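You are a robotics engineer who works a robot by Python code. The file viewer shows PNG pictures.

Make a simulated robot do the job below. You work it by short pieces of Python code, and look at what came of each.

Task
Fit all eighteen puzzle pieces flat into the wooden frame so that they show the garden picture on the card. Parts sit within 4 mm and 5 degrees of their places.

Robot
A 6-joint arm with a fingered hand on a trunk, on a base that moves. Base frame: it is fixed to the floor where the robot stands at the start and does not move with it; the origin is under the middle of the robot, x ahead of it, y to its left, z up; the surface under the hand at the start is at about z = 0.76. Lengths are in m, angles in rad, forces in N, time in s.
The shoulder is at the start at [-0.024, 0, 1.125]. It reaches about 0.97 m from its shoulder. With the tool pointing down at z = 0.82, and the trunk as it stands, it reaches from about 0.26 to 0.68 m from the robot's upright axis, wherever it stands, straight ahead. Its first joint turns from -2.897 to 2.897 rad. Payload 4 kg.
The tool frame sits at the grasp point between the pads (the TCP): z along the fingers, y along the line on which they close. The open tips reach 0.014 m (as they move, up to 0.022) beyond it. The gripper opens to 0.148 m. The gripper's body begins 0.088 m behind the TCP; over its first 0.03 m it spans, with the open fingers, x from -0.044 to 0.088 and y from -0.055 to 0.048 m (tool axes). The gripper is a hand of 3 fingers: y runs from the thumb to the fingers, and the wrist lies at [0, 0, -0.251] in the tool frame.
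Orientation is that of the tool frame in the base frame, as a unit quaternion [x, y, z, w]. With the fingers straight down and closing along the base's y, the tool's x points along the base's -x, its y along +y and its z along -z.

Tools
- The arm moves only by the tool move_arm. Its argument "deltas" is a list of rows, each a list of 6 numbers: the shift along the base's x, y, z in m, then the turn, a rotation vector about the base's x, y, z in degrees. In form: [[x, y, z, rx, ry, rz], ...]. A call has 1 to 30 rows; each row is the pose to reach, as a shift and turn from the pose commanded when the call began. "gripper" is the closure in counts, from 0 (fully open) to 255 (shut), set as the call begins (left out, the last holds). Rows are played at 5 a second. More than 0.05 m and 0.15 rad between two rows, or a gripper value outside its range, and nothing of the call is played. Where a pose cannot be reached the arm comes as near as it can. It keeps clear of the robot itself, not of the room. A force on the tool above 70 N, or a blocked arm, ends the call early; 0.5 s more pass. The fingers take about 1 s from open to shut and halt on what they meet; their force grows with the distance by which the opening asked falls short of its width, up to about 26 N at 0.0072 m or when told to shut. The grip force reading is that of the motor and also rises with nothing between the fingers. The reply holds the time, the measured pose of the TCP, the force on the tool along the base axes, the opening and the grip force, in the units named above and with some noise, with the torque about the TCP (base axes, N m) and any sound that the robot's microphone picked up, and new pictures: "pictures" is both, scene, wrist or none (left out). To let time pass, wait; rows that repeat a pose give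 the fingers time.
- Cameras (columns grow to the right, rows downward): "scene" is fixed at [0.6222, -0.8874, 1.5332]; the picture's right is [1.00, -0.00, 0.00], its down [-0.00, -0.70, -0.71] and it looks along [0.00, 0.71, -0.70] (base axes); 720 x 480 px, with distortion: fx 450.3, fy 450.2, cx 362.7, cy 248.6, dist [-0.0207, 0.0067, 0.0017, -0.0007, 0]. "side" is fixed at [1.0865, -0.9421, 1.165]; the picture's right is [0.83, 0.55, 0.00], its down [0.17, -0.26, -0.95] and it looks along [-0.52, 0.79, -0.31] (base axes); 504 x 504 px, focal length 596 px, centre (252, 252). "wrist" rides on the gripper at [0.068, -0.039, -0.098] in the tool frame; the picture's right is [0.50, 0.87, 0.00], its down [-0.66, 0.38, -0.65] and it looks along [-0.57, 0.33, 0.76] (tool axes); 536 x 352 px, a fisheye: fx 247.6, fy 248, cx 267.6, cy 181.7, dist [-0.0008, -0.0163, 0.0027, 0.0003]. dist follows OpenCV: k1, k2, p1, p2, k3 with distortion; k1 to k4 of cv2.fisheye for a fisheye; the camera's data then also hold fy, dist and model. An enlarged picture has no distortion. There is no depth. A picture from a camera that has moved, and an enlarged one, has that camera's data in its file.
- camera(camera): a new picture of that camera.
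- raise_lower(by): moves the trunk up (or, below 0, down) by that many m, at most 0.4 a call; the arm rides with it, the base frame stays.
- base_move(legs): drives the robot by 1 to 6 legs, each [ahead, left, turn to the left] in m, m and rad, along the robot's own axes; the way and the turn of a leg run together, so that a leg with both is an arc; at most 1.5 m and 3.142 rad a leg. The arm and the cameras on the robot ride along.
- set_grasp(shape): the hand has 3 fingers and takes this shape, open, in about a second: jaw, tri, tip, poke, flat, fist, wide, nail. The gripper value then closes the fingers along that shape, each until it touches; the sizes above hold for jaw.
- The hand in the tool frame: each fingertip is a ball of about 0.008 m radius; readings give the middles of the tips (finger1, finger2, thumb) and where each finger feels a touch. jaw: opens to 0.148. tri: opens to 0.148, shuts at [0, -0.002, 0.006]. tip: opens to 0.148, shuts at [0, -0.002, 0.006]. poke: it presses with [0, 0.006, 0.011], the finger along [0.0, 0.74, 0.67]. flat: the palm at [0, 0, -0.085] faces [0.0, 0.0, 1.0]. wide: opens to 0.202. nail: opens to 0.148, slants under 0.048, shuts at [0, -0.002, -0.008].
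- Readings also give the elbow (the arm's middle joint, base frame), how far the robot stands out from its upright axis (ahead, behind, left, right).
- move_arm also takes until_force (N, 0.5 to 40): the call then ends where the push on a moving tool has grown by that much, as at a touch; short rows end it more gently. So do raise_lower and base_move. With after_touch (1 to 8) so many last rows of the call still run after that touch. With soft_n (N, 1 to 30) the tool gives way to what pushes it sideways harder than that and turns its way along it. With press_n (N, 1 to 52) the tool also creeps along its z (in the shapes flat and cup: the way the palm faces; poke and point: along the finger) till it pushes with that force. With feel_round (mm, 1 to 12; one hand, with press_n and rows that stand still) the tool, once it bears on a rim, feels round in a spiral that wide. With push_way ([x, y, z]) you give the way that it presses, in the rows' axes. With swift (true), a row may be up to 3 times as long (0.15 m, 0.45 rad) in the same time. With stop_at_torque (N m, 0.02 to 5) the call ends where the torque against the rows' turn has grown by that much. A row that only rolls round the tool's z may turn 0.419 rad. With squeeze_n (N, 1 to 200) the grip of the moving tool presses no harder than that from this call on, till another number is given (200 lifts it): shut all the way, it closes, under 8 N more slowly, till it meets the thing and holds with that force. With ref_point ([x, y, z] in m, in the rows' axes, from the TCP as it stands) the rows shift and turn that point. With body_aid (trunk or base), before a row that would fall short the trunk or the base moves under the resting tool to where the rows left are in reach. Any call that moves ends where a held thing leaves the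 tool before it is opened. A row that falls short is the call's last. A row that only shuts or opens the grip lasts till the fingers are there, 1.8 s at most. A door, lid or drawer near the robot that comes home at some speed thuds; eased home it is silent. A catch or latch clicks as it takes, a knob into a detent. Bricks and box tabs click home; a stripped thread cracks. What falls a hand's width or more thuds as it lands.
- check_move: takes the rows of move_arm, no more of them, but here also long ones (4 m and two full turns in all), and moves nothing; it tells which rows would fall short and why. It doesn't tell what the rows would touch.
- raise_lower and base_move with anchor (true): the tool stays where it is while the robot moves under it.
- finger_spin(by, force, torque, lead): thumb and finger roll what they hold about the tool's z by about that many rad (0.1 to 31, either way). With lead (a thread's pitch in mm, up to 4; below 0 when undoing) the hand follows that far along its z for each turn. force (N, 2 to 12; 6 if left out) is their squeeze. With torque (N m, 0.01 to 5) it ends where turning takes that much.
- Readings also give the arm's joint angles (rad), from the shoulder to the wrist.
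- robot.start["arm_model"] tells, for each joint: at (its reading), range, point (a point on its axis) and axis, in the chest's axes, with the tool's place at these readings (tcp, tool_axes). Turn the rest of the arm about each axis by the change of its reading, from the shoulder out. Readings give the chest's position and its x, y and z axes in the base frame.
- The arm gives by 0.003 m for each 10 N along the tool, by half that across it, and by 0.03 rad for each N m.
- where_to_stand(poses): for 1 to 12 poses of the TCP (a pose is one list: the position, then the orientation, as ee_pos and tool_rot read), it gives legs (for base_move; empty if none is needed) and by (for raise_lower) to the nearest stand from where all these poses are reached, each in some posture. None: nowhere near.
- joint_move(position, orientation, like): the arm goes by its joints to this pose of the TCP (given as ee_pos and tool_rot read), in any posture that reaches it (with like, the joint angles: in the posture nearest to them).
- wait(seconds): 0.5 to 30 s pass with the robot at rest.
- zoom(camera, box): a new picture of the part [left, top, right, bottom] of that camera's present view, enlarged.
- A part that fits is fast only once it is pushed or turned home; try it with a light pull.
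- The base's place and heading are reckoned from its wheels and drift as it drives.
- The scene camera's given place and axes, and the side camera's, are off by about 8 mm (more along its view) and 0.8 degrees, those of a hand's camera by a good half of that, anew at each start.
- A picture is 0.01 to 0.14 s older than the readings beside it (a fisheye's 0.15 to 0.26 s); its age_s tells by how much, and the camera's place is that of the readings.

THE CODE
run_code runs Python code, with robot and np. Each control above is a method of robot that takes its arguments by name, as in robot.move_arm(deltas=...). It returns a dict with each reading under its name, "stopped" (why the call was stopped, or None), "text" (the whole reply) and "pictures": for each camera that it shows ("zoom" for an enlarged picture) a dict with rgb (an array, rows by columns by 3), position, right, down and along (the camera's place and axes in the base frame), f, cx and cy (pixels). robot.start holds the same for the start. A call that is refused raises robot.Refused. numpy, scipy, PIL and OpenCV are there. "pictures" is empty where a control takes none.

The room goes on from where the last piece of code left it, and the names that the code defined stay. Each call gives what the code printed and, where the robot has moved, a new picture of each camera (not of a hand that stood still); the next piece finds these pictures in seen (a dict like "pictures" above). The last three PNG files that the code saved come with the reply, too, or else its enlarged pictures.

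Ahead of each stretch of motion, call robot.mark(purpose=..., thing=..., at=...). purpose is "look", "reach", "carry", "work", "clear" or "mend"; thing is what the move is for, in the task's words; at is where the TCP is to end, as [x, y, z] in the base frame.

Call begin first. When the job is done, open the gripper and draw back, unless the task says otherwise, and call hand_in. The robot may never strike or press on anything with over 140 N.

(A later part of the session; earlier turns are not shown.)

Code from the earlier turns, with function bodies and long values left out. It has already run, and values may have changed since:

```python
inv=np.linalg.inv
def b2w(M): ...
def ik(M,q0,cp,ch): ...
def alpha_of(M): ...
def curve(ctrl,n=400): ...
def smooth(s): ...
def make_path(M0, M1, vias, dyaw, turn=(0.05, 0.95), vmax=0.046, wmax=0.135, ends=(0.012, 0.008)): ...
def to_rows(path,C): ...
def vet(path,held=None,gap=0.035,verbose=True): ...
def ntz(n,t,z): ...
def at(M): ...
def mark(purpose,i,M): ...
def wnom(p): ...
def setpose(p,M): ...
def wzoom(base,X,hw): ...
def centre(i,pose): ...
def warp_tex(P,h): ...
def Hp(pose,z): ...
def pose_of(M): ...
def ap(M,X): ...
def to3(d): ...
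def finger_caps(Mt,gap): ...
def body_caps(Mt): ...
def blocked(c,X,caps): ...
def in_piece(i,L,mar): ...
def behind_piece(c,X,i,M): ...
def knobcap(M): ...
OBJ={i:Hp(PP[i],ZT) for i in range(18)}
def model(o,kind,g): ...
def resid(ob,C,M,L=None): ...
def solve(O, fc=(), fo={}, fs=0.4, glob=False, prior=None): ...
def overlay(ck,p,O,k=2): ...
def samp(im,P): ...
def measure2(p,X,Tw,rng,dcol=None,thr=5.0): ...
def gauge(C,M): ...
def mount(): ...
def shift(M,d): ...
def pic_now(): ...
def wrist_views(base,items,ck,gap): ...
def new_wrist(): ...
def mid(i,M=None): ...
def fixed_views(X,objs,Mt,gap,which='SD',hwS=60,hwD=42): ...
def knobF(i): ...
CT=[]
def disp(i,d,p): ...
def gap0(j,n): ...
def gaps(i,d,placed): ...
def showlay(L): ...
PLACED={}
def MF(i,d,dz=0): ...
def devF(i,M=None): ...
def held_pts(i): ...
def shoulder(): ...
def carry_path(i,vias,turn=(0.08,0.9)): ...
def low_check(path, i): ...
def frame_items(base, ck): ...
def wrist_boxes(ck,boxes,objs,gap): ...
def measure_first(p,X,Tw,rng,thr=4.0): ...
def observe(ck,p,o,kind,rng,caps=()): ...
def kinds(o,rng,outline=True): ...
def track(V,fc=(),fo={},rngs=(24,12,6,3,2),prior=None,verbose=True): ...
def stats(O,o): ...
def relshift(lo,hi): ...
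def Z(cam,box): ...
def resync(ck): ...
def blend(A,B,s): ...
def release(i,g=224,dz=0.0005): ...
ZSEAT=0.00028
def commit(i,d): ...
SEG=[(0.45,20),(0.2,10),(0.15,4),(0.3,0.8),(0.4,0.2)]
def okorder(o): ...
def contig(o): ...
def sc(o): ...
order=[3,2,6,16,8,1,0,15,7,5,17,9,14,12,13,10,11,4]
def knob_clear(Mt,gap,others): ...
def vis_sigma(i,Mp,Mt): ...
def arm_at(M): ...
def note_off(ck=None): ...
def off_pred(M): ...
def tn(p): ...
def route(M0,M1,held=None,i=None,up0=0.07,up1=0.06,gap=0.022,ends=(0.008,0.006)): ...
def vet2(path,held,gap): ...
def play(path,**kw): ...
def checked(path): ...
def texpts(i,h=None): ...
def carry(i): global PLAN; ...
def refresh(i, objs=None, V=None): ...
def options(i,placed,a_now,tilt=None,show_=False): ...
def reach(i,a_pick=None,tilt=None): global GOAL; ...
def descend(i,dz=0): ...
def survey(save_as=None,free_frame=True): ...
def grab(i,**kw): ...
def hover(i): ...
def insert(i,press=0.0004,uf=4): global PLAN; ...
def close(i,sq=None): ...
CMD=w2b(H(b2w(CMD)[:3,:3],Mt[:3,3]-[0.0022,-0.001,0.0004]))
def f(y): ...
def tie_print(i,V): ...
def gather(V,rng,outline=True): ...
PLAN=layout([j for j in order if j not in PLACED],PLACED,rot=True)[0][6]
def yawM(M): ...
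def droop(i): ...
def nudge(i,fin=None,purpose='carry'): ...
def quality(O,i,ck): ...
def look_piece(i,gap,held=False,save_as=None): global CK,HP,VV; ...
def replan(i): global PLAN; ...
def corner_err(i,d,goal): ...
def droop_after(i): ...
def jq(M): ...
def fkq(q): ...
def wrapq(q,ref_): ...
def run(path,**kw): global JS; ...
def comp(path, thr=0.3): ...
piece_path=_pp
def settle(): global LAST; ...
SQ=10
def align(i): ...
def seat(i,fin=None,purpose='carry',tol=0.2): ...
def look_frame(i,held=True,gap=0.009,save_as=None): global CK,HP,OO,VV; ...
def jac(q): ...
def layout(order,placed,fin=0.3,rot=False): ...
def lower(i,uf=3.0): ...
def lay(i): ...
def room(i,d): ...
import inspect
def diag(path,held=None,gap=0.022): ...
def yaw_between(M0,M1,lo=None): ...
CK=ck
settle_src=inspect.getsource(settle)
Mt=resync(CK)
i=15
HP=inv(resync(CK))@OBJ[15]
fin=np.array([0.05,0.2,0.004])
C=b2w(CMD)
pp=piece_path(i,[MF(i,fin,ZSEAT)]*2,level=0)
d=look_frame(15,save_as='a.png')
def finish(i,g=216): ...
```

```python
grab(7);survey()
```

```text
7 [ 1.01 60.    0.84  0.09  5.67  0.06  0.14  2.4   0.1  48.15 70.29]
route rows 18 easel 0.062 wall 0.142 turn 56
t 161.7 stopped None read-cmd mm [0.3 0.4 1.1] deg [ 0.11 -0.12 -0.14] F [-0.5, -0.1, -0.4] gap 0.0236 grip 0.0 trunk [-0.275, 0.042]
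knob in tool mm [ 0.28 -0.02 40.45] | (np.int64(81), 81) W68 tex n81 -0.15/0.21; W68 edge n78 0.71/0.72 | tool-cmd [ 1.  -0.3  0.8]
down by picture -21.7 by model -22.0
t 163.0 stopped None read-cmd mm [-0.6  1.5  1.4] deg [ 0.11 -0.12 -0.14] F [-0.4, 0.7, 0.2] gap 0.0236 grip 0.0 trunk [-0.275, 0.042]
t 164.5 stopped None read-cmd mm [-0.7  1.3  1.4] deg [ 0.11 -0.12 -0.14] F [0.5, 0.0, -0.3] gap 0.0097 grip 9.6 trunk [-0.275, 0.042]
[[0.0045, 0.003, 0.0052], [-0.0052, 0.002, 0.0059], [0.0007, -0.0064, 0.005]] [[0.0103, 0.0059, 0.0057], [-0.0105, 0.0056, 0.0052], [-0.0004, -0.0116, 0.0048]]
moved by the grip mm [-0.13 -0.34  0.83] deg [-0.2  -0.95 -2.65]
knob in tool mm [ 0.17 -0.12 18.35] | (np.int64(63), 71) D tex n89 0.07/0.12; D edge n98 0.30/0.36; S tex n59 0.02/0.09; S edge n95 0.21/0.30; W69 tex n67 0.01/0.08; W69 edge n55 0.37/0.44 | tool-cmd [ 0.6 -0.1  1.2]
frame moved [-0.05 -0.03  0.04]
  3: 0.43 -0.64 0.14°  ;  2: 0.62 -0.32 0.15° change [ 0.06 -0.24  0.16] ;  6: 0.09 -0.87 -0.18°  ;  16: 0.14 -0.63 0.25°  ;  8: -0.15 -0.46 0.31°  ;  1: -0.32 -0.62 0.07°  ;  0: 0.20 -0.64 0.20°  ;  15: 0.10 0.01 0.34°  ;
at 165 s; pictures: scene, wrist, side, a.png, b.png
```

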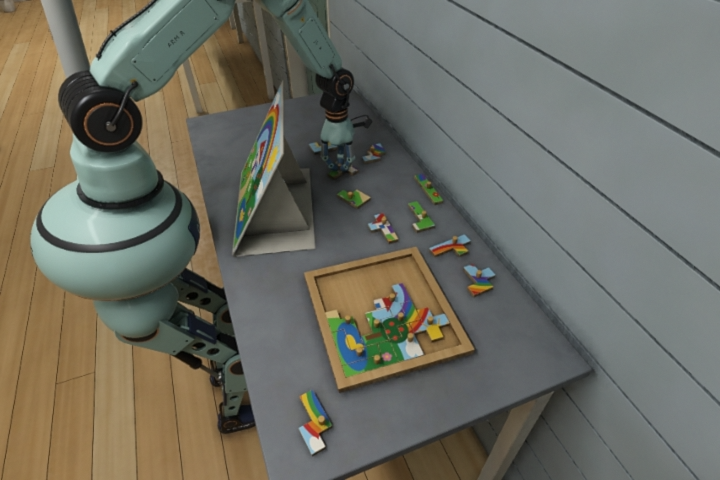

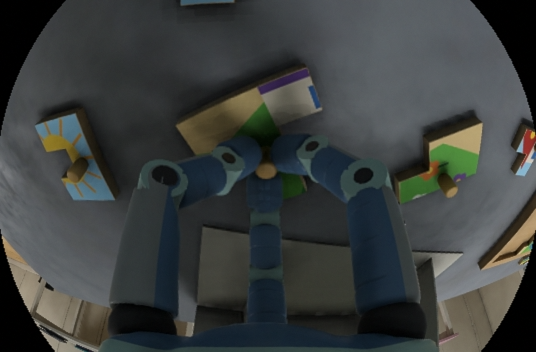

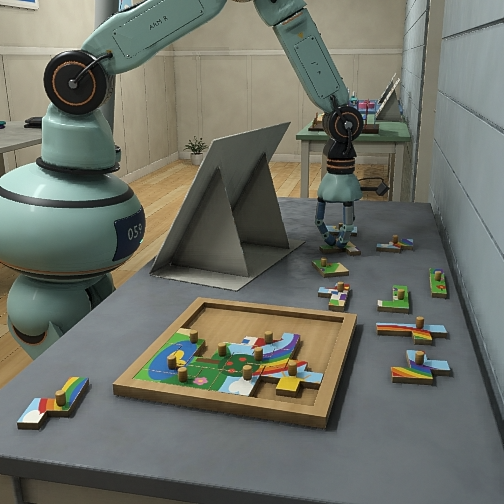

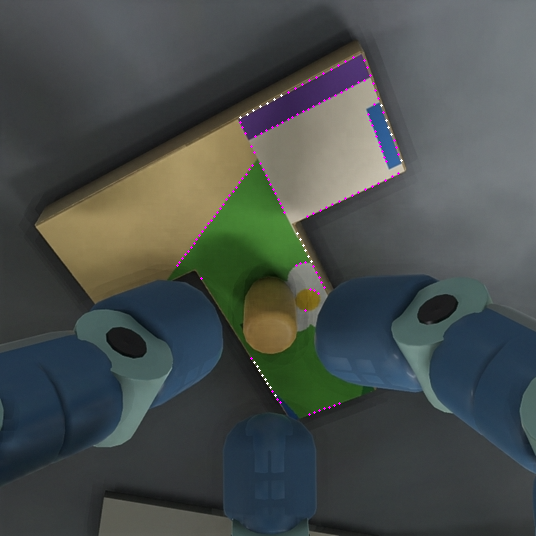

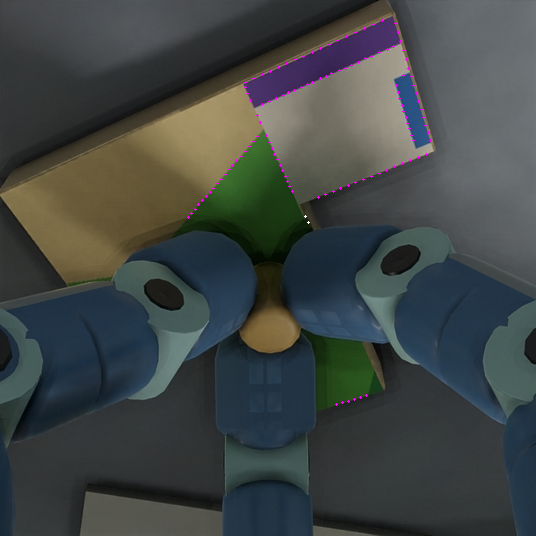

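```python
hover(7)
```

```text
plan {'fin': array([-0.    , -0.7709, -0.    ]), 'ins': array([-0.    , -0.7709, -0.    ]), 'c': np.float64(0.5329316239476862)}
route rows 17 easel 0.047 wall 0.141 turn 62
over knobs 0.044
t 168.2 stopped None read-cmd mm [0.3 0.  2.1] deg [ 0.09 -0.13 -0.2 ] F [-1.0, -0.4, -1.0] gap 0.0096 grip 10.2 trunk [-0.275, 0.042]
fit 0.11 4668
change in hand mm [-0.15  0.3   0.05] deg [-0.08  0.4  -0.37]
piece 7 dev mm [ 0.5 -0.6] yaw deg -0.69 z 16.09 tilt [ 0.48 -0.19] | tool-cmd [ 2.87 -1.8   2.16] [ 0.16 -0.23 -0.32]
    [('W70', 110, 110), ('S', 15, 15), ('D', 52, 52)]
{(16, 'R'): -0.32, (8, 'U'): 0.16, (6, 'D'): 0.46, (16, 'U'): 0.22, (6, 'R'): 0.37}
at 169 s; pictures: scene, wrist, side, a.png
```

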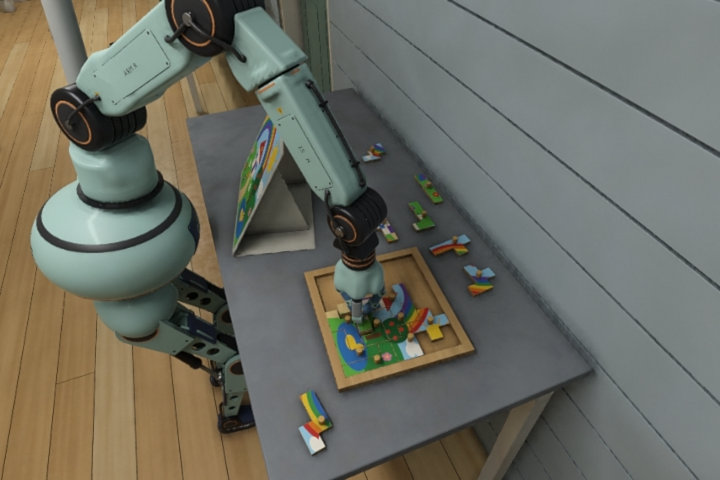

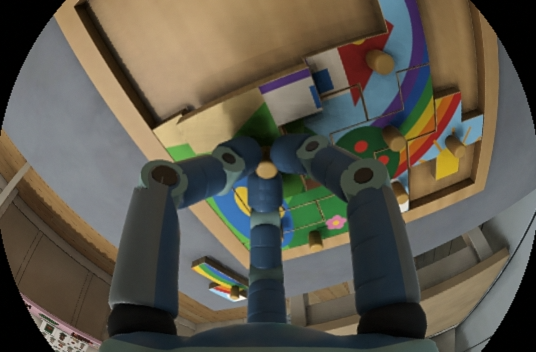

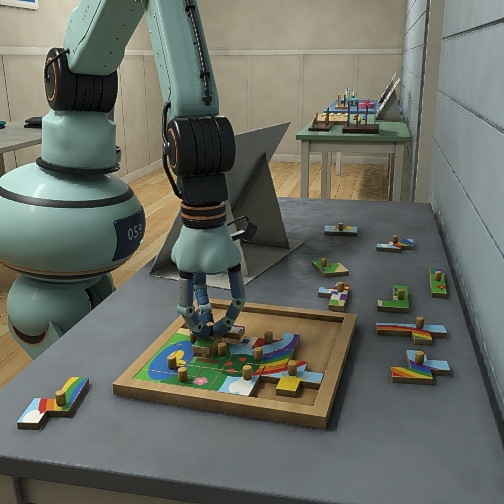

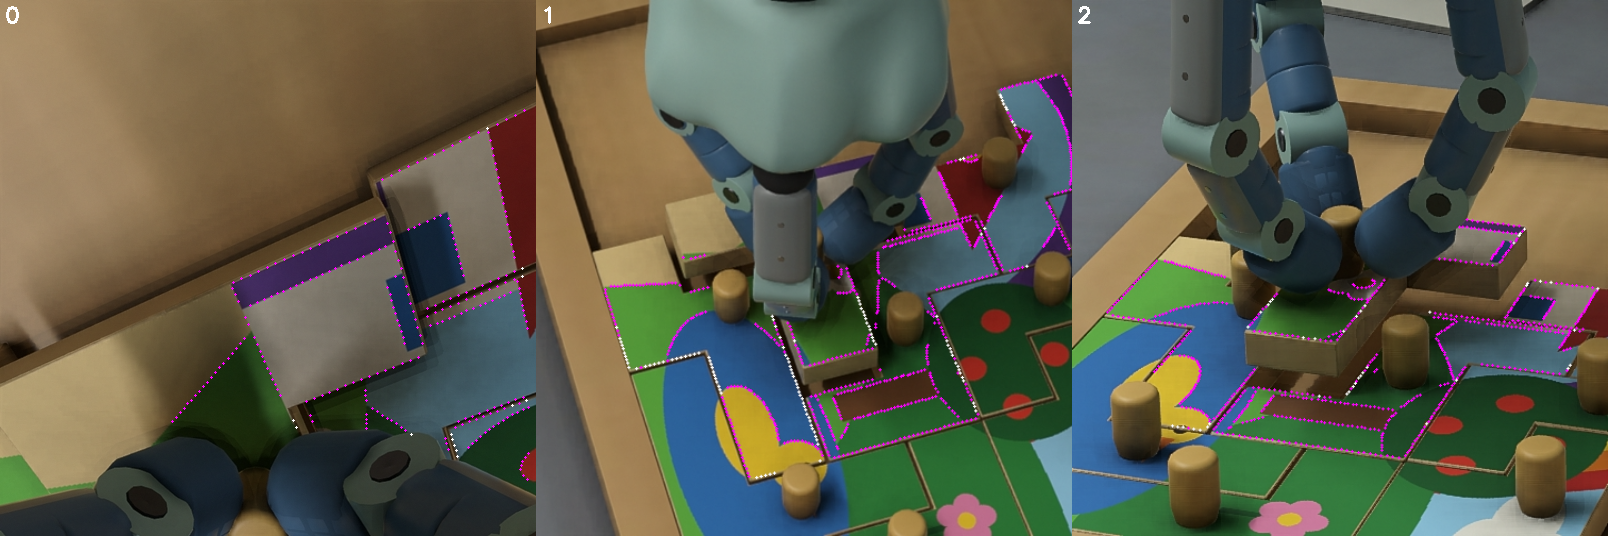

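```python
rest=[j for j in order if j not in PLACED and j!=7]
print({k:np.round([v[0],v[1],np.degrees(v[2])],2).tolist() for k,v in PLACED.items()})
def tryit(ch):
    P={**PLACED,**{k:np.array(v,float) for k,v in ch.items()}};a,sc_=layout(rest,P,rot=True);print(ch,'%.2f'%sc_,end=' ');showlay(a);return a
a=tryit({7:[0,-0.77,0]})
for j in rest:print(j,a[j]['fin'].round(2),a[j]['ins'].round(2))
tryit({7:[0.5,-0.77,0]});tryit({7:[0.5,-0.5,0]});tryit({7:[0.9,-0.5,0],6:[0.4,-0.87,0],16:[0.4,-0.5,0]})
tryit({7:[0.5,-0.1,0],16:[0.14,-0.3,0.004],8:[-0.15,-0.1,0.005]})
tryit({7:[0,-0.77,0],8:[0.2,-0.46,0]})
print(SEG)
```

```text
{3: [0.43, -0.64, 0.14], 2: [0.62, -0.32, 0.15], 6: [0.1, -0.83, -0.2], 16: [0.14, -0.62, 0.26], 8: [-0.11, -0.47, 0.28], 1: [-0.32, -0.62, 0.07], 0: [0.2, -0.64, 0.2], 15: [0.1, 0.01, 0.34]}
{7: [0, -0.77, 0]} 98.36 5:0.66 17:0.99 9:1.50 14:0.65 12:0.85 13:0.78 10:0.59 11:0.59 4:0.48
5 [-0.32 -0.41 -0.  ] [-0.4  -0.41 -0.  ]
17 [-0.58 -0.   -0.  ] [ 0.12  0.02 -0.  ]
9 [-0.5  -0.59 -0.  ] [ 0.44  0.48 -0.  ]
14 [-0.76 -0.4  -0.  ] [-0.41 -0.5  -0.  ]
12 [-0.04 -0.4  -0.  ] [-0.46 -0.96 -0.  ]
13 [-0.36  0.22 -0.  ] [-0.36  0.22 -0.  ]
10 [-0.04 -0.46 -0.  ] [-0.07 -0.43 -0.  ]
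11 [-0.07 -0.43 -0.  ] [-0.07 -0.43 -0.  ]
4 [ 0.25  0.17 -0.  ] [ 0.25  0.17 -0.  ]
{7: [0.5, -0.77, 0]} 98.36 5:0.66 17:0.99 9:1.50 14:0.65 12:0.85 13:0.78 10:0.59 11:0.59 4:0.48
{7: [0.5, -0.5, 0]} 98.36 5:0.66 17:0.99 9:1.50 14:0.65 12:0.85 13:0.78 10:0.59 11:0.59 4:0.48
{7: [0.9, -0.5, 0], 6: [0.4, -0.87, 0], 16: [0.4, -0.5, 0]} 98.36 5:0.66 17:0.99 9:1.50 14:0.65 12:0.85 13:0.78 10:0.59 11:0.59 4:0.48
{7: [0.5, -0.1, 0], 16: [0.14, -0.3, 0.004], 8: [-0.15, -0.1, 0.005]} 100.29 5:0.64 17:0.81 9:1.50 14:0.65 12:0.83 13:0.78 10:0.77 11:0.77 4:0.48
{7: [0, -0.77, 0], 8: [0.2, -0.46, 0]} 100.59 5:0.91 17:1.02 9:1.50 14:0.69 12:0.94 13:0.74 10:0.69 11:0.69 4:0.48
[(0.45, 20), (0.2, 10), (0.15, 4), (0.3, 0.8), (0.4, 0.2)]
at 169 s; pictures: none, as the robot has not moved
```

```python
def widen(i):
    # use free sides: entry pose that keeps the least gap and opens the others
    from scipy.optimize import minimize
    P=dict(PLACED);base_=PLAN['ins'].copy()
    con=[(j,p,n) for ii,j,p,n in CT if ii==i and(j=='F' or j in P)]
    def G(x):
        d=np.r_[x[:2],x[2]*1e-2];return np.array([gap0(j,n)+(n@disp(j,P[j],p) if j in P else 0)-n@disp(i,d,p) for j,p,n in con])
    f=lambda x:np.log(np.exp(-G(x)/0.22).sum())*0.22+0.004*np.sum((x[:2]-PLAN['fin'][:2])**2)+0.01*x[2]**2
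    s=minimize(f,np.r_[base_[:2],base_[2]*100],method='Nelder-Mead',options=dict(xatol=1e-3,fatol=1e-6));PLAN['ins']=np.r_[s.x[:2],s.x[2]*1e-2];PLAN['c']=G(s.x).min()
    return PLAN
def replan(i):
    global PLAN
    PLAN=layout([j for j in order if j not in PLACED],PLACED,rot=True)[0][i];widen(i)
    if i in FIN:PLAN['fin']=np.array(FIN[i],float)
    return PLAN
FIN={7:[0.1,-0.72,0]}
replan(7);print(PLAN,gaps(7,PLAN['ins'],PLACED))
src=inspect.getsource(carry).replace("PLAN=layout([j for j in order if j not in PLACED],PLACED,rot=True)[0][i]","replan(i)");exec(src)
if PLAN['c']>0.45 and abs(PLAN['ins'][0])<1.6: ok=lay(7)
```

```text
{'fin': array([ 0.1 , -0.72,  0.  ]), 'ins': array([-0.8839, -0.7328, -0.002 ]), 'c': np.float64(0.47722588109070996)} {(16, 'R'): 1.45, (8, 'U'): 0.68, (6, 'D'): 0.59, (16, 'U'): 0.48, (6, 'R'): 1.57}
plan {'fin': array([ 0.1 , -0.72,  0.  ]), 'ins': array([-0.8839, -0.7328, -0.002 ]), 'c': np.float64(0.47722588109070996)} {(16, 'R'): 1.45, (8, 'U'): 0.68, (6, 'D'): 0.59, (16, 'U'): 0.48, (6, 'R'): 1.57}
t 169.6 stopped None read-cmd mm [ 0.4 -0.5  1.8] deg [ 0.09 -0.13 -0.36] F [0.2, 0.2, -0.1] gap 0.0097 grip 9.9 trunk [-0.275, 0.042]
fit 0.11 4680
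change in hand mm [ 0.11  0.08 -0.05] deg [-0.93  0.54  0.37]
piece 7 dev mm [-1.1  -0.85] yaw deg 0.18 z 11.28 tilt [1.02 0.74] | tool-cmd [ 2.57 -1.5   1.62] [ 0.16 -0.23 -0.4 ]
    [('W71', 110, 110), ('S', 15, 15), ('D', 51, 52)]
aligned {(16, 'R'): 1.86, (8, 'U'): 0.99, (6, 'D'): 0.26, (16, 'U'): 0.67, (6, 'R'): 1.59}
t 172.0 stopped None read-cmd mm [ 0.  -0.1  1.5] deg [ 0.09 -0.14 -0.18] F [-0.3, 0.1, -0.2] gap 0.0097 grip 10.5 trunk [-0.275, 0.042]
fit 0.12 4701
change in hand mm [0.01 0.01 0.12] deg [-0.14 -0.18 -0.13]
piece 7 dev mm [ 0.15 -0.27] yaw deg 0.04 z 0.99 tilt [0.82 0.86] | tool-cmd [ 2.91 -1.33  1.97] [ 0.15 -0.25 -0.23]
    [('W72', 109, 109), ('S', 14, 15), ('D', 45, 48)]
lowered {(16, 'R'): 0.5, (8, 'U'): 0.33, (6, 'D'): 0.97, (16, 'U'): 0.09, (6, 'R'): 0.42}
5:0.65 17:0.99 9:1.50 14:0.65 12:0.85 13:0.78 10:0.59 11:0.59 4:0.48
t 173.0 stopped None read-cmd mm [-0.1 -0.1  1.5] deg [ 0.09 -0.14 -0.18] F [-0.5, 0.3, 0.3] gap 0.0246 grip 0.1 trunk [-0.275, 0.042]
hp z 18.2 None
fit 0.12 4732
piece 7 dev mm [ 0.04 -0.39] yaw deg 0.08 z 0.24 tilt [-0.02 -0.07] | tool-cmd [ 2.78 -1.25  1.95] [ 0.16 -0.24 -0.23]
    [('W73', 119, 119), ('S', 20, 20), ('D', 47, 47)]
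LAID 7 [ 0.04 -0.39] 0.08 {(16, 'R'): 0.63, (8, 'U'): 0.47, (6, 'D'): 0.79, (16, 'U'): 0.21, (6, 'R'): 0.5}
at 173 s; pictures: scene, wrist, side, a.png
```

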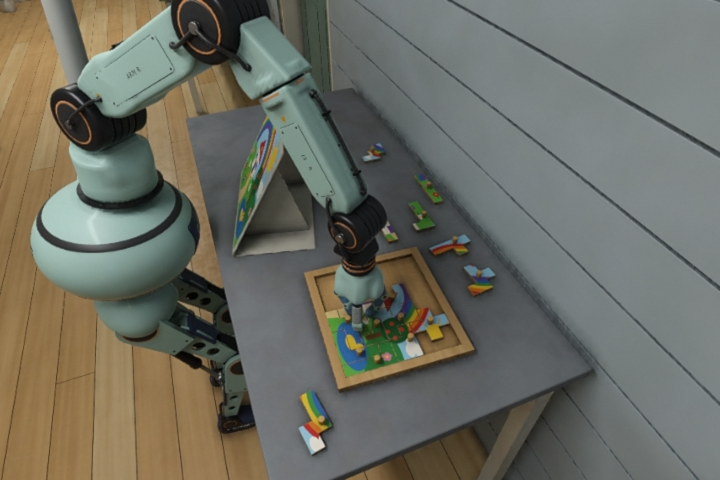

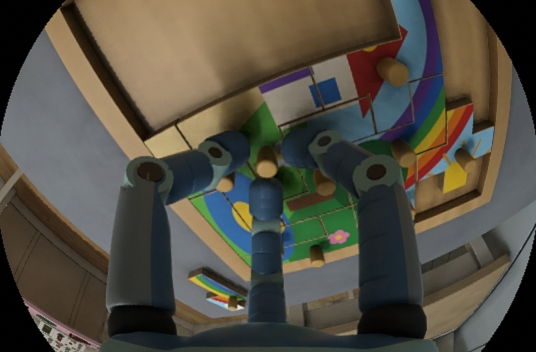

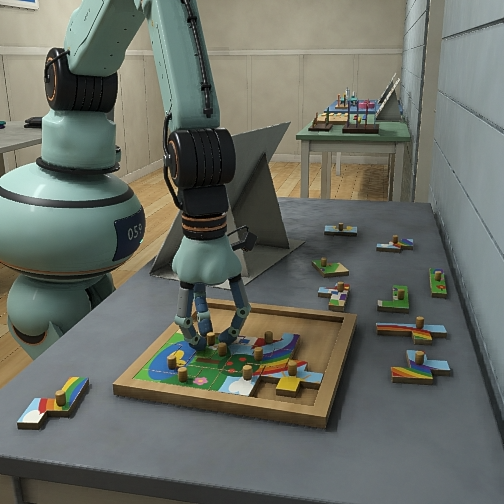

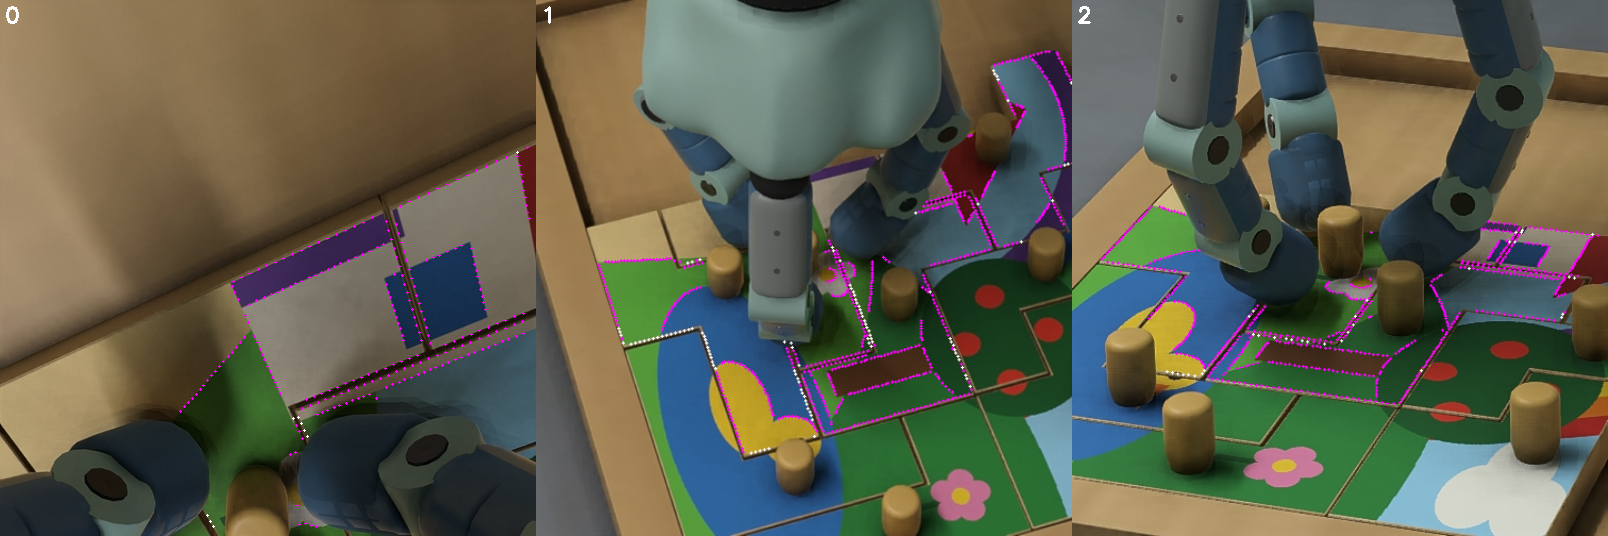

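```python
grab(5);survey()
```

```text
5 [  1.49  10.   191.35   0.09  57.82   0.11   0.07  -0.93   1.32 116.37 175.77]
route rows 22 easel 0.109 wall 0.066 turn 128
t 177.9 stopped None read-cmd mm [-0.2 -1.1  1. ] deg [0.23 0.12 0.02] F [-0.7, 0.9, 0.0] gap 0.0249 grip 0.0 trunk [-0.275, 0.042]
knob in tool mm [-0.77  0.36 40.75] | (np.int64(118), 118) W74 tex n118 -0.04/0.07; W74 edge n101 -0.09/0.21 | tool-cmd [-0.2 -0.1  1.2]
down by picture -21.9 by model -22.0
t 179.3 stopped None read-cmd mm [-0.1 -0.6  1.4] deg [0.34 0.12 0.02] F [-0.2, 0.1, 0.7] gap 0.0249 grip 0.0 trunk [-0.275, 0.042]
t 180.8 stopped None read-cmd mm [-0.2 -0.4  1.1] deg [0.34 0.12 0.02] F [0.4, 0.2, -0.6] gap 0.0085 grip 6.8 trunk [-0.275, 0.042]
[[0.0051, 0.0024, 0.0057], [-0.0057, 0.0035, 0.0049], [0.0002, -0.0062, 0.0056]] [[0.0099, 0.0061, 0.0059], [-0.0096, 0.0052, 0.0048], [-0.0005, -0.012, 0.006]]
moved by the grip mm [-0.   -0.54  0.75] deg [-0.55 -0.51 -1.19]
knob in tool mm [-0.04 -0.17 18.47] | (np.int64(45), 49) D tex n140 -0.00/0.07; D edge n134 -0.06/0.29; S tex n110 -0.01/0.08; S edge n129 -0.30/0.87; W75 tex n52 0.12/0.14; W75 edge n85 -0.03/0.34 | tool-cmd [0.3 0.1 1.7]
frame moved [-0.05 -0.03  0.03]
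  3: 0.43 -0.64 0.14°  ;  2: 0.62 -0.32 0.15°  ;  6: 0.09 -0.87 -0.18°  ;  16: 0.14 -0.61 0.24°  ;  8: -0.15 -0.46 0.31°  ;  1: -0.32 -0.63 0.07°  ;  0: 0.20 -0.64 0.20°  ;  15: 0.10 0.01 0.34°  ;  7: 0.06 -0.36 0.11°  ;
at 181 s; pictures: scene, wrist, side, a.png, b.png
```

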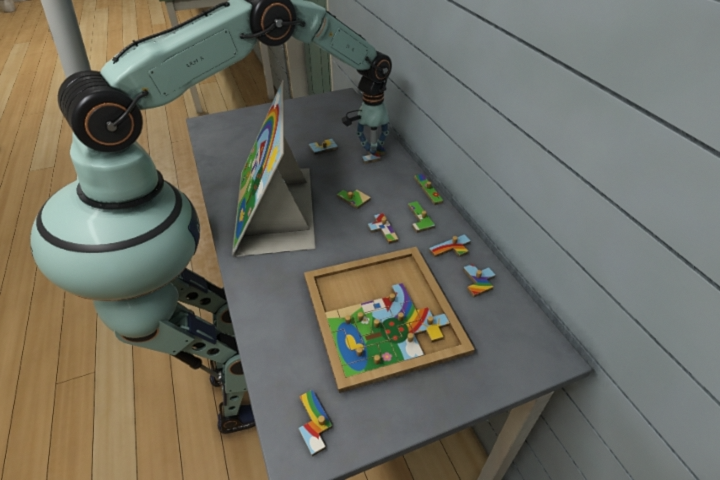

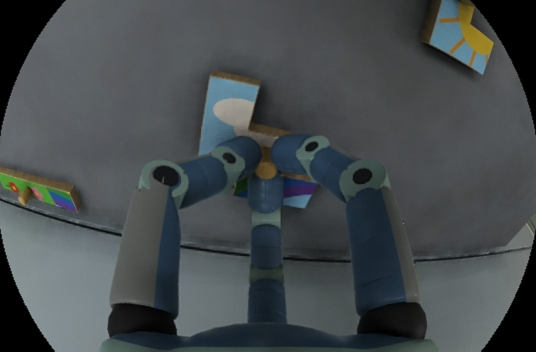

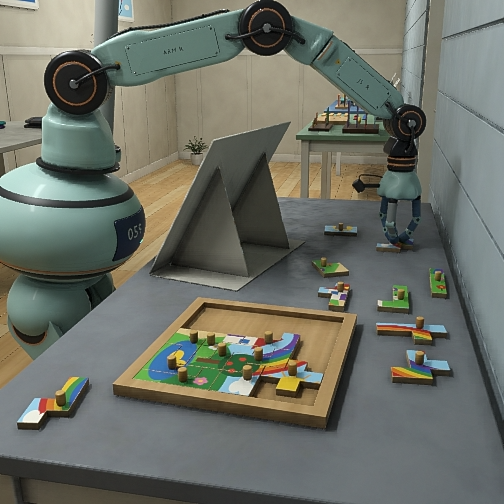

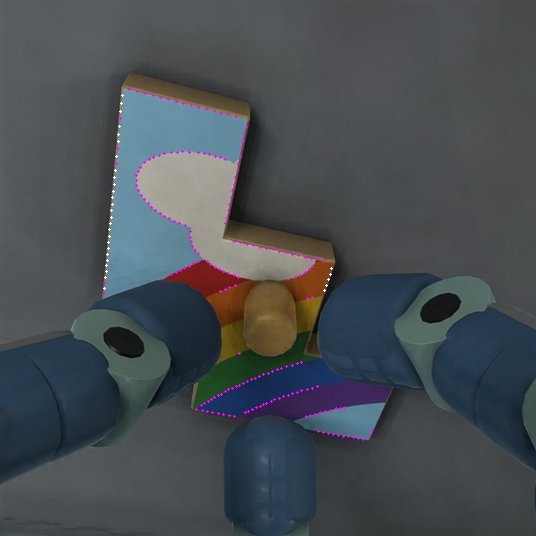

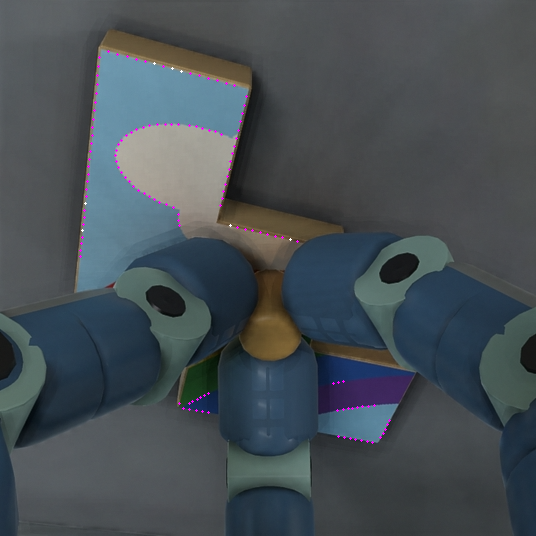

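```python
hover(5)
```

```text
plan {'fin': array([-0.3175, -0.3951, -0.    ]), 'ins': array([-0.1756, -1.2514, -0.018 ]), 'c': np.float64(0.6173050950691721)}
route rows 27 easel 0.116 wall 0.065 turn -181
over knobs 0.053
t 186.7 stopped None read-cmd mm [-1.1 -0.3  3. ] deg [-0.26 -0.02  0.18] F [-0.2, 0.5, -0.7] gap 0.008 grip 8.1 trunk [-0.275, 0.042]
fit 0.12 3456
change in hand mm [0.26 0.4  0.43] deg [ 1.57 -1.13 -0.19]
piece 5 dev mm [-0.06 -1.95] yaw deg -1.14 z 14.89 tilt [-1.52 -1.48] | tool-cmd [ 1.78 -0.87  0.78] [-0.37 -0.04  0.07]
    [('W76', 95, 95), ('S', 81, 86), ('D', 101, 102)]
{('F', 'L'): 0.75, ('F', 'U'): 2.2, (8, 'R'): 0.49}
at 187 s; pictures: scene, wrist, side, a.png
```

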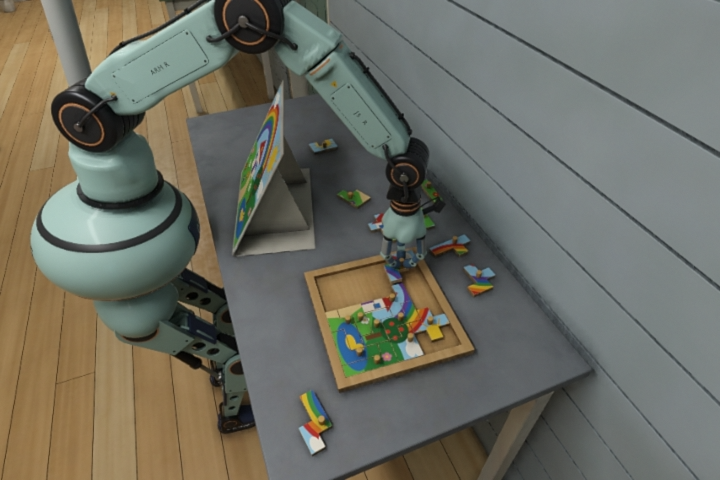

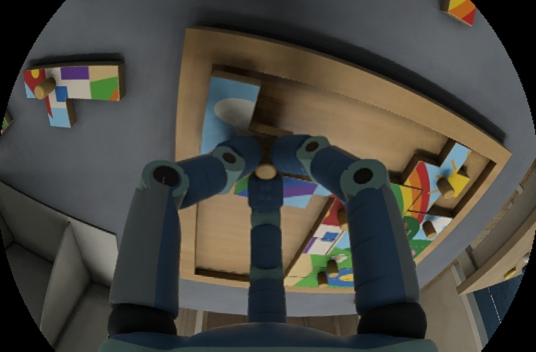

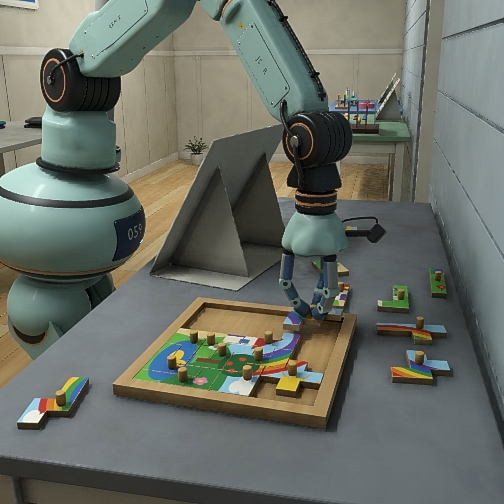

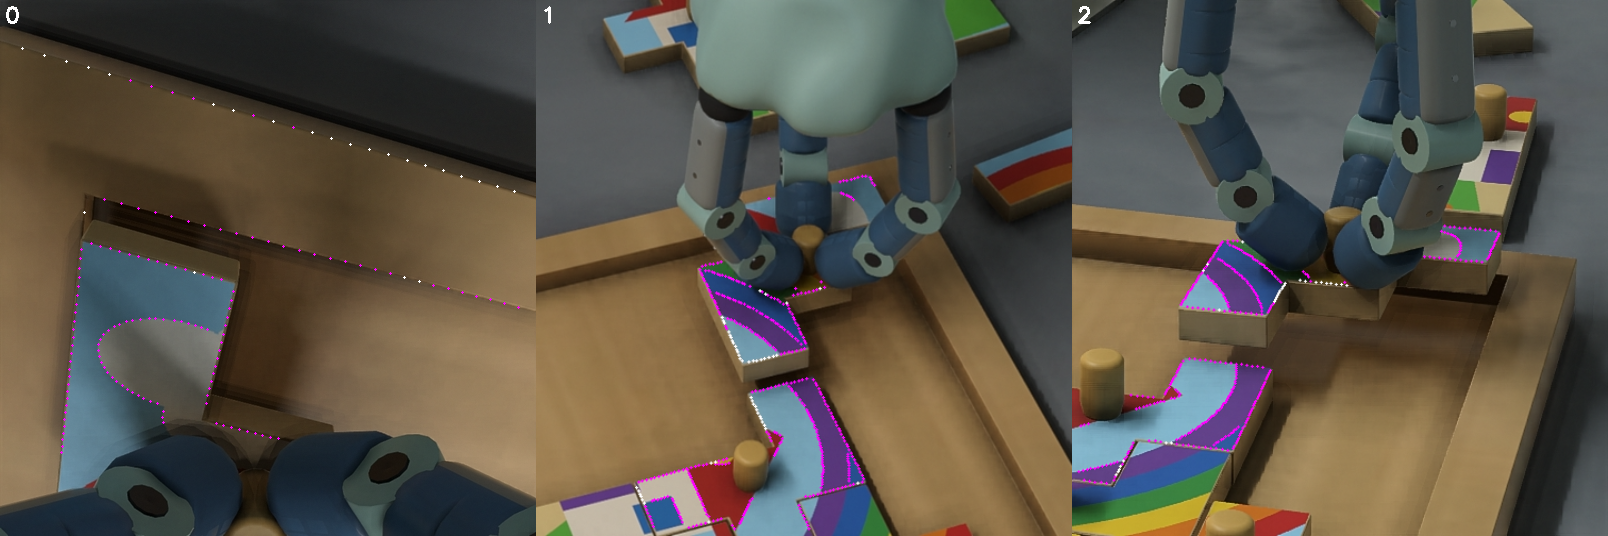

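```python
ok=lay(5)
```

```text
plan {'fin': array([-0.3175, -0.3745, -0.    ]), 'ins': array([-0.191 , -1.2327, -0.0179]), 'c': np.float64(0.6016751358322281)} {('F', 'L'): 0.64, ('F', 'U'): 1.56, (8, 'R'): 0.6}
t 188.0 stopped None read-cmd mm [-1.3  1.2  1.4] deg [-0.08 -0.21  0.07] F [0.4, 0.0, -0.3] gap 0.0084 grip 8.1 trunk [-0.275, 0.042]
fit 0.12 3415
change in hand mm [0.01 0.04 0.04] deg [ 0.1  -0.04 -0.02]
piece 5 dev mm [-0.15 -0.74] yaw deg -1.15 z 11.65 tilt [-0.32 -0.91] | tool-cmd [ 2.17 -0.87  0.5 ] [-0.1  -0.38 -0.02]
    [('W77', 97, 97), ('S', 79, 85), ('D', 98, 100)]
aligned {('F', 'L'): 0.65, ('F', 'U'): 0.97, (8, 'R'): 0.55}
t 190.3 stopped None read-cmd mm [-0.7  0.1  0.8] deg [-0.08  0.01 -0.16] F [-0.4, 0.4, -0.1] gap 0.0084 grip 8.0 trunk [-0.275, 0.042]
fit 0.15 3473
change in hand mm [-0.12 -0.16 -0.55] deg [-0.4  -0.08  0.97]
piece 5 dev mm [-0.13 -0.64] yaw deg 0.60 z 1.30 tilt [-0.31 -0.2 ] | tool-cmd [ 2.33 -1.19  1.89] [-0.12 -0.06 -0.39]
    [('W78', 84, 94), ('S', 82, 89), ('D', 97, 101)]
lowered {('F', 'L'): 0.52, ('F', 'U'): 1.79, (8, 'R'): 0.13}
17:0.91 9:1.50 14:0.40 12:0.79 13:0.62 10:0.62 11:0.46 4:0.48
HOLD: room [(np.float64(0.4), np.float64(0.65), 14)]
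at 190 s; pictures: scene, wrist, side, a.png
```

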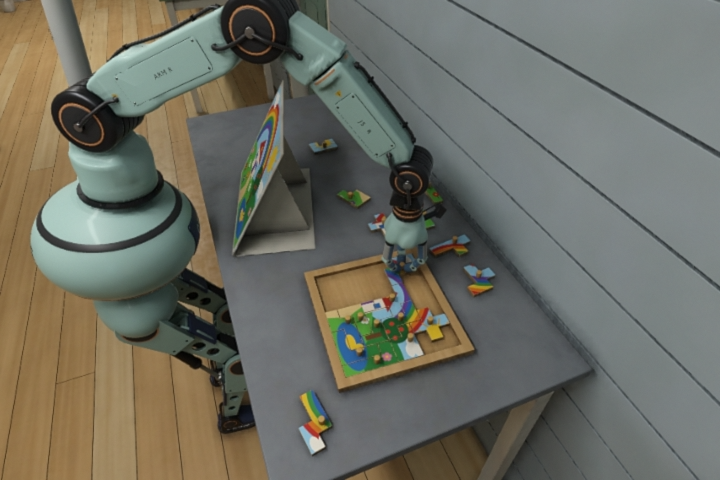

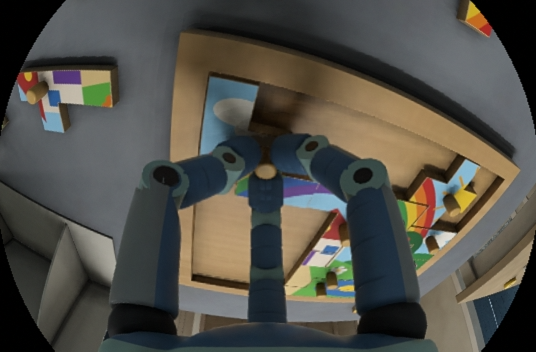

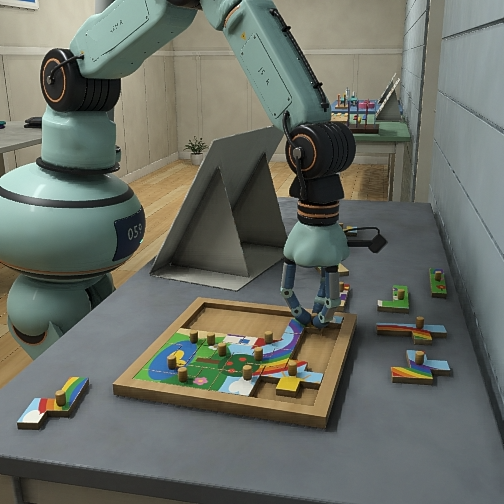

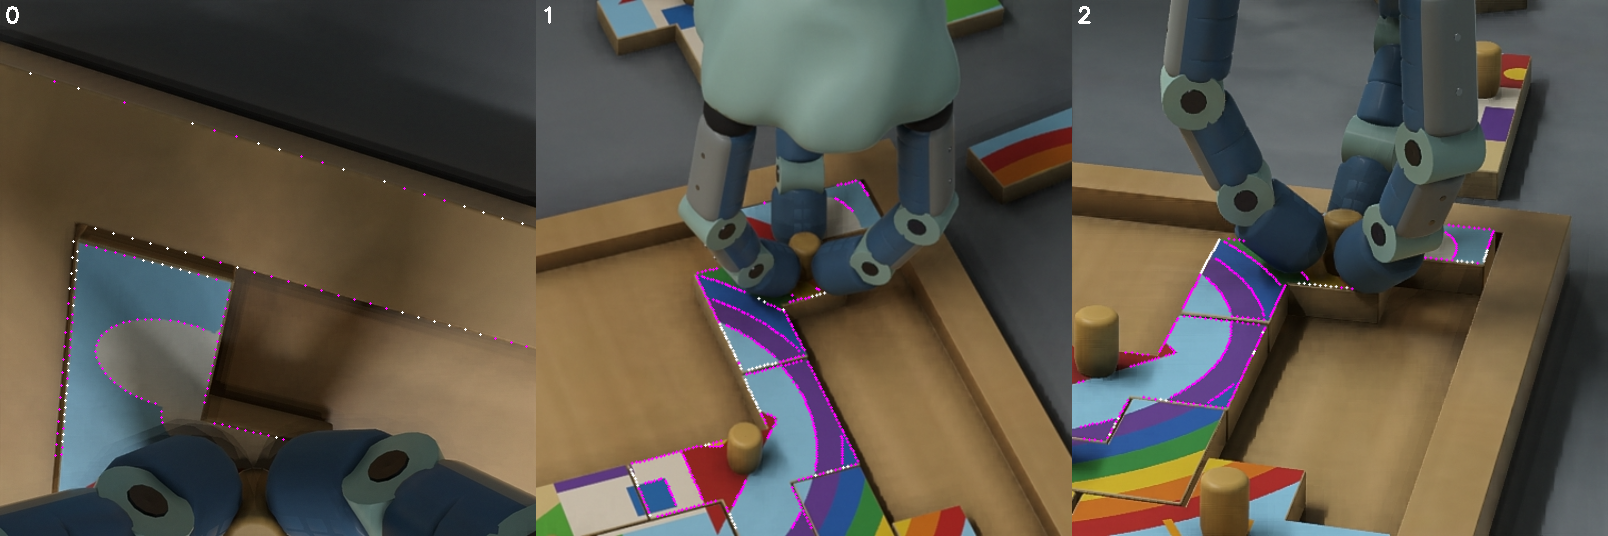

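```python
rest=[j for j in order if j not in PLACED and j!=5]
for ch in([-0.32,-0.37,0],[-0.32,-0.1,0],[-0.32,0.2,0],[0,-0.2,0],[-0.5,-0.2,0],[-0.32,-0.2,0.005],[-0.32,-0.2,-0.005]): tryit({5:ch})
import itertools,random
P={**PLACED,5:np.array([-0.32,-0.3,0])}
res=[]
for p in itertools.permutations([14,12,13,10,11]):
    o=[17,9]+list(p)+[4];a,s_=layout(o,P,rot=False);res.append((s_,o,a))
res.sort(key=lambda x:-x[0])
for s_,o,a in res[:8]:print('%.2f'%s_,end=' ');showlay(a)
res=[]
for p in itertools.permutations([14,12,9,10,11]):
    o=[17,13]+list(p)+[4];a,s_=layout(o,P,rot=False);res.append((s_,o,a))
res.sort(key=lambda x:-x[0])
for s_,o,a in res[:5]:print('%.2f'%s_,end=' ');showlay(a)
```

```text
{5: [-0.32, -0.37, 0]} 88.04 17:0.97 9:1.50 14:0.65 12:0.86 13:0.79 10:0.62 11:0.62 4:0.48
{5: [-0.32, -0.1, 0]} 87.98 17:0.84 9:1.50 14:0.65 12:0.86 13:0.79 10:0.62 11:0.62 4:0.48
{5: [-0.32, 0.2, 0]} 87.55 17:0.69 9:1.50 14:0.65 12:0.86 13:0.79 10:0.62 11:0.62 4:0.48
{5: [0, -0.2, 0]} 87.81 17:0.89 9:1.50 14:0.81 12:0.86 13:0.63 10:0.62 11:0.62 4:0.48
{5: [-0.5, -0.2, 0]} 87.21 17:0.89 9:1.50 14:0.56 12:0.86 13:0.82 10:0.62 11:0.62 4:0.48
{5: [-0.32, -0.2, 0.005]} 87.87 17:0.79 9:1.50 14:0.68 12:0.86 13:0.75 10:0.62 11:0.62 4:0.48
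{5: [-0.32, -0.2, -0.005]} 86.65 17:0.86 9:1.50 14:0.55 12:0.86 13:0.69 10:0.62 11:0.62 4:0.48
89.00 17:0.94 9:1.50 13:0.79 10:1.50 11:0.80 14:0.65 12:0.62 4:0.48
89.00 17:0.94 9:1.50 13:0.79 10:1.50 11:0.80 12:0.62 14:0.65 4:0.48
89.00 17:0.94 9:1.50 10:1.50 13:0.79 11:0.80 14:0.65 12:0.62 4:0.48
89.00 17:0.94 9:1.50 10:1.50 13:0.79 11:0.80 12:0.62 14:0.65 4:0.48
89.00 17:0.94 9:1.50 10:1.50 11:0.80 14:0.65 12:0.62 13:0.79 4:0.48
89.00 17:0.94 9:1.50 10:1.50 11:0.80 14:0.65 13:0.79 12:0.62 4:0.48
89.00 17:0.94 9:1.50 10:1.50 11:0.80 12:0.62 14:0.65 13:0.79 4:0.48
89.00 17:0.94 9:1.50 10:1.50 11:0.80 12:0.62 13:0.79 14:0.65 4:0.48
89.00 17:0.94 13:0.79 9:1.50 10:1.50 11:0.80 14:0.65 12:0.62 4:0.48
89.00 17:0.94 13:0.79 9:1.50 10:1.50 11:0.80 12:0.62 14:0.65 4:0.48
89.00 17:0.94 13:0.79 10:1.50 9:1.50 11:0.80 14:0.65 12:0.62 4:0.48
89.00 17:0.94 13:0.79 10:1.50 9:1.50 11:0.80 12:0.62 14:0.65 4:0.48
88.87 17:0.94 13:0.79 9:1.50 14:0.65 10:1.50 11:0.77 12:0.62 4:0.48
at 190 s; pictures: none, as the robot has not moved
```

```python
order=[3,2,6,16,8,1,0,15,7,5,17,9,10,11,12,14,13,4]
replan(5);print(PLAN);PLAN['fin']=np.array([-0.25,-0.35,0.001]);r=seat(5);d,z,t=devF(5);bad=room(5,d);print(bad)
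if not bad and z<0.9: ok=finish(5)
```

```text
{'fin': array([-0.3175, -0.3683, -0.    ]), 'ins': array([-0.1277, -1.2881, -0.0181]), 'c': np.float64(0.6659656372712592)}
t 191.3 stopped None read-cmd mm [-0.3 -0.3  0.7] deg [-0.08  0.01  0.38] F [-0.1, -0.1, -0.6] gap 0.0084 grip 8.4 trunk [-0.275, 0.042]
fit 0.12 3487
change in hand mm [0.04 0.31 0.72] deg [-0.12  0.24  0.09]
piece 5 dev mm [-0.2  -0.61] yaw deg 0.68 z 0.35 tilt [-0.06 -0.09] | tool-cmd [ 1.82 -1.4   1.12] [-0.1  -0.06  0.15]
    [('W79', 97, 97), ('S', 80, 82), ('D', 96, 98)]
seated {('F', 'L'): 0.39, ('F', 'U'): 1.78, (8, 'R'): 0.14}
17:0.86 9:1.50 10:1.50 11:0.81 12:0.61 14:0.38 13:0.65 4:0.48
[(np.float64(0.38), np.float64(0.69), 14)]
at 191 s; pictures: scene, wrist, side, a.png
```

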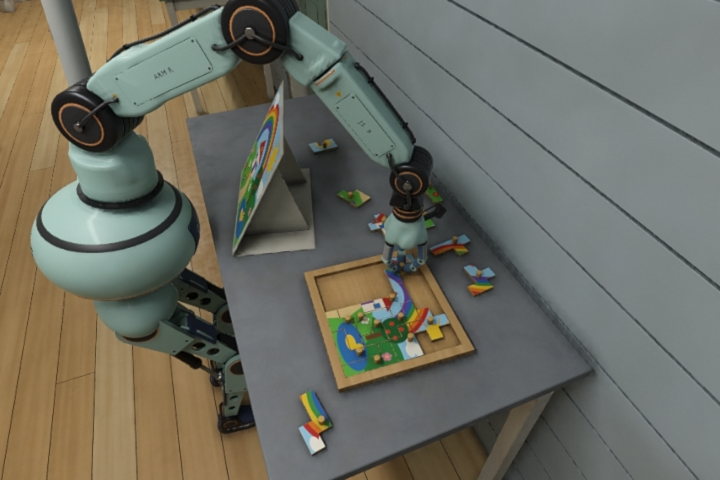

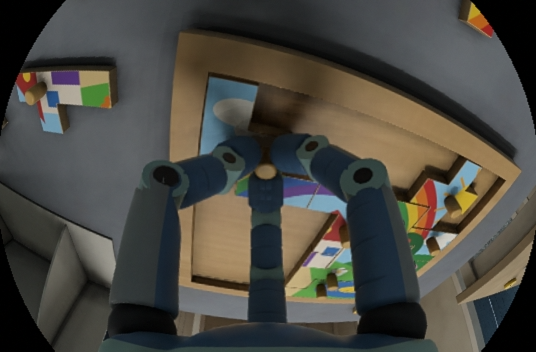

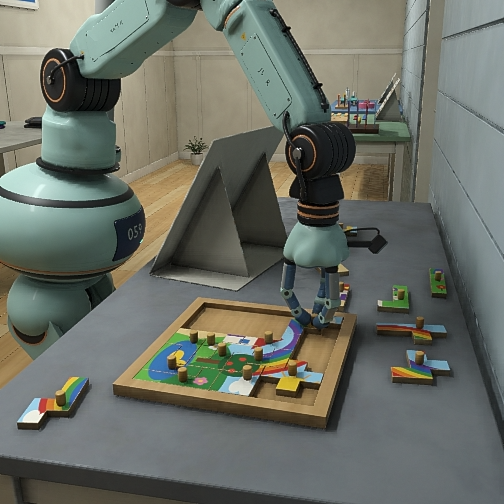

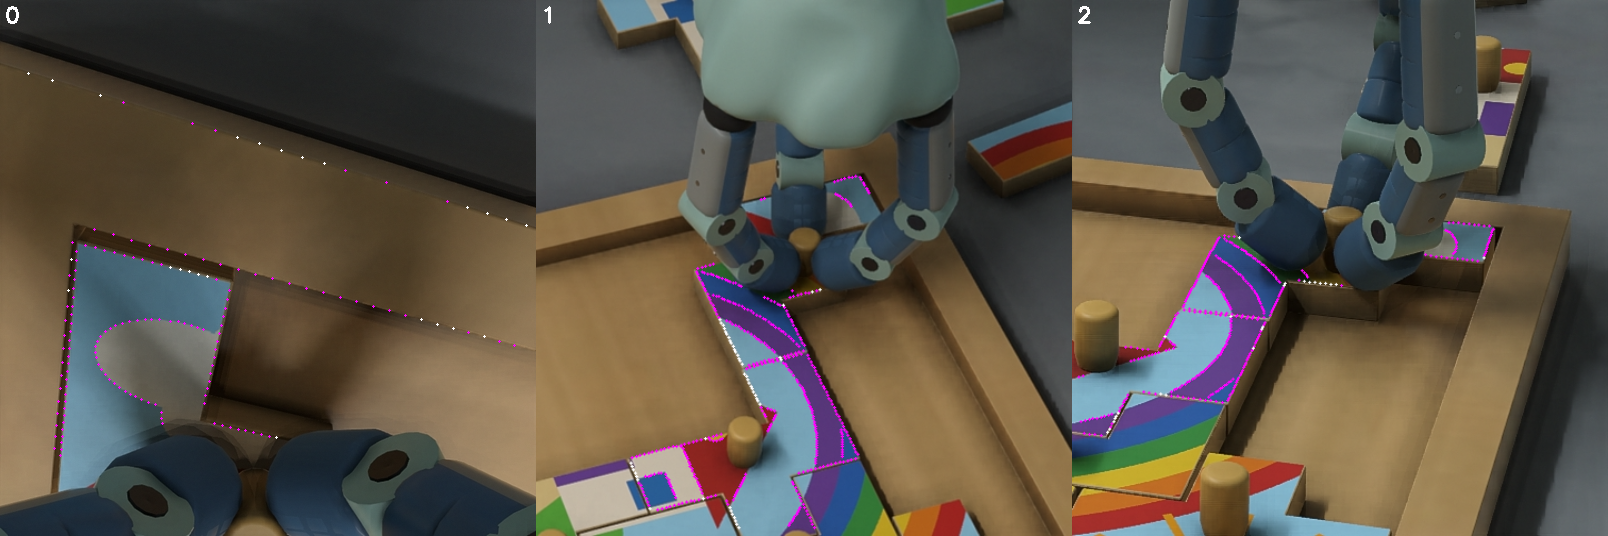

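```python
def slide(i,fin,purpose='carry',dz=0):
    z=devF(i)[1]/1000;path=piece_path(i,[MF(i,np.array(fin,float),z+dz)]*2,level=0);mark(purpose,i,path[-1]);r=run(path,until_force=4)
    d=look_frame(i,save_as='a.png');print('slid',gaps(i,d,PLACED));return d
d=slide(5,[-0.22,-0.15,-0.001]);bad=room(5,d);print(bad)
if not bad and devF(5)[1]<0.9: ok=finish(5)
```

```text
t 191.9 stopped None read-cmd mm [-1.  -0.3  1.3] deg [-0.09  0.02 -0.03] F [-0.6, 0.6, -0.8] gap 0.0084 grip 7.9 trunk [-0.275, 0.042]
fit 0.13 3468
change in hand mm [-0.04 -0.24 -0.16] deg [-0.32  0.42 -0.53]
piece 5 dev mm [0.04 0.06] yaw deg -0.40 z 0.23 tilt [0.38 0.22] | tool-cmd [ 2.35 -1.56  1.16] [-0.08 -0.07  0.34]
    [('W80', 98, 98), ('S', 83, 85), ('D', 97, 98)]
slid {('F', 'L'): 1.01, ('F', 'U'): 0.68, (8, 'R'): 0.34}
17:0.71 9:1.50 10:1.50 11:0.81 12:0.61 14:0.70 13:0.47 4:0.48
[]
t 192.9 stopped None read-cmd mm [-1.1 -0.3  1. ] deg [-0.09  0.02 -0.03] F [-0.5, 0.2, 0.5] gap 0.0235 grip 0.0 trunk [-0.275, 0.042]
hp z 18.0 None
fit 0.12 3526
piece 5 dev mm [ 0.09 -0.1 ] yaw deg -1.00 z 0.30 tilt [-0.02 -0.02] | tool-cmd [ 2.05 -1.54  0.84] [-0.09 -0.07 -0.1 ]
    [('W81', 127, 127), ('S', 78, 87), ('D', 75, 83)]
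LAID 5 [ 0.09 -0.1 ] -1.00 {('F', 'L'): 0.92, ('F', 'U'): 0.44, (8, 'R'): 0.43}
at 193 s; pictures: scene, wrist, side, a.png
```

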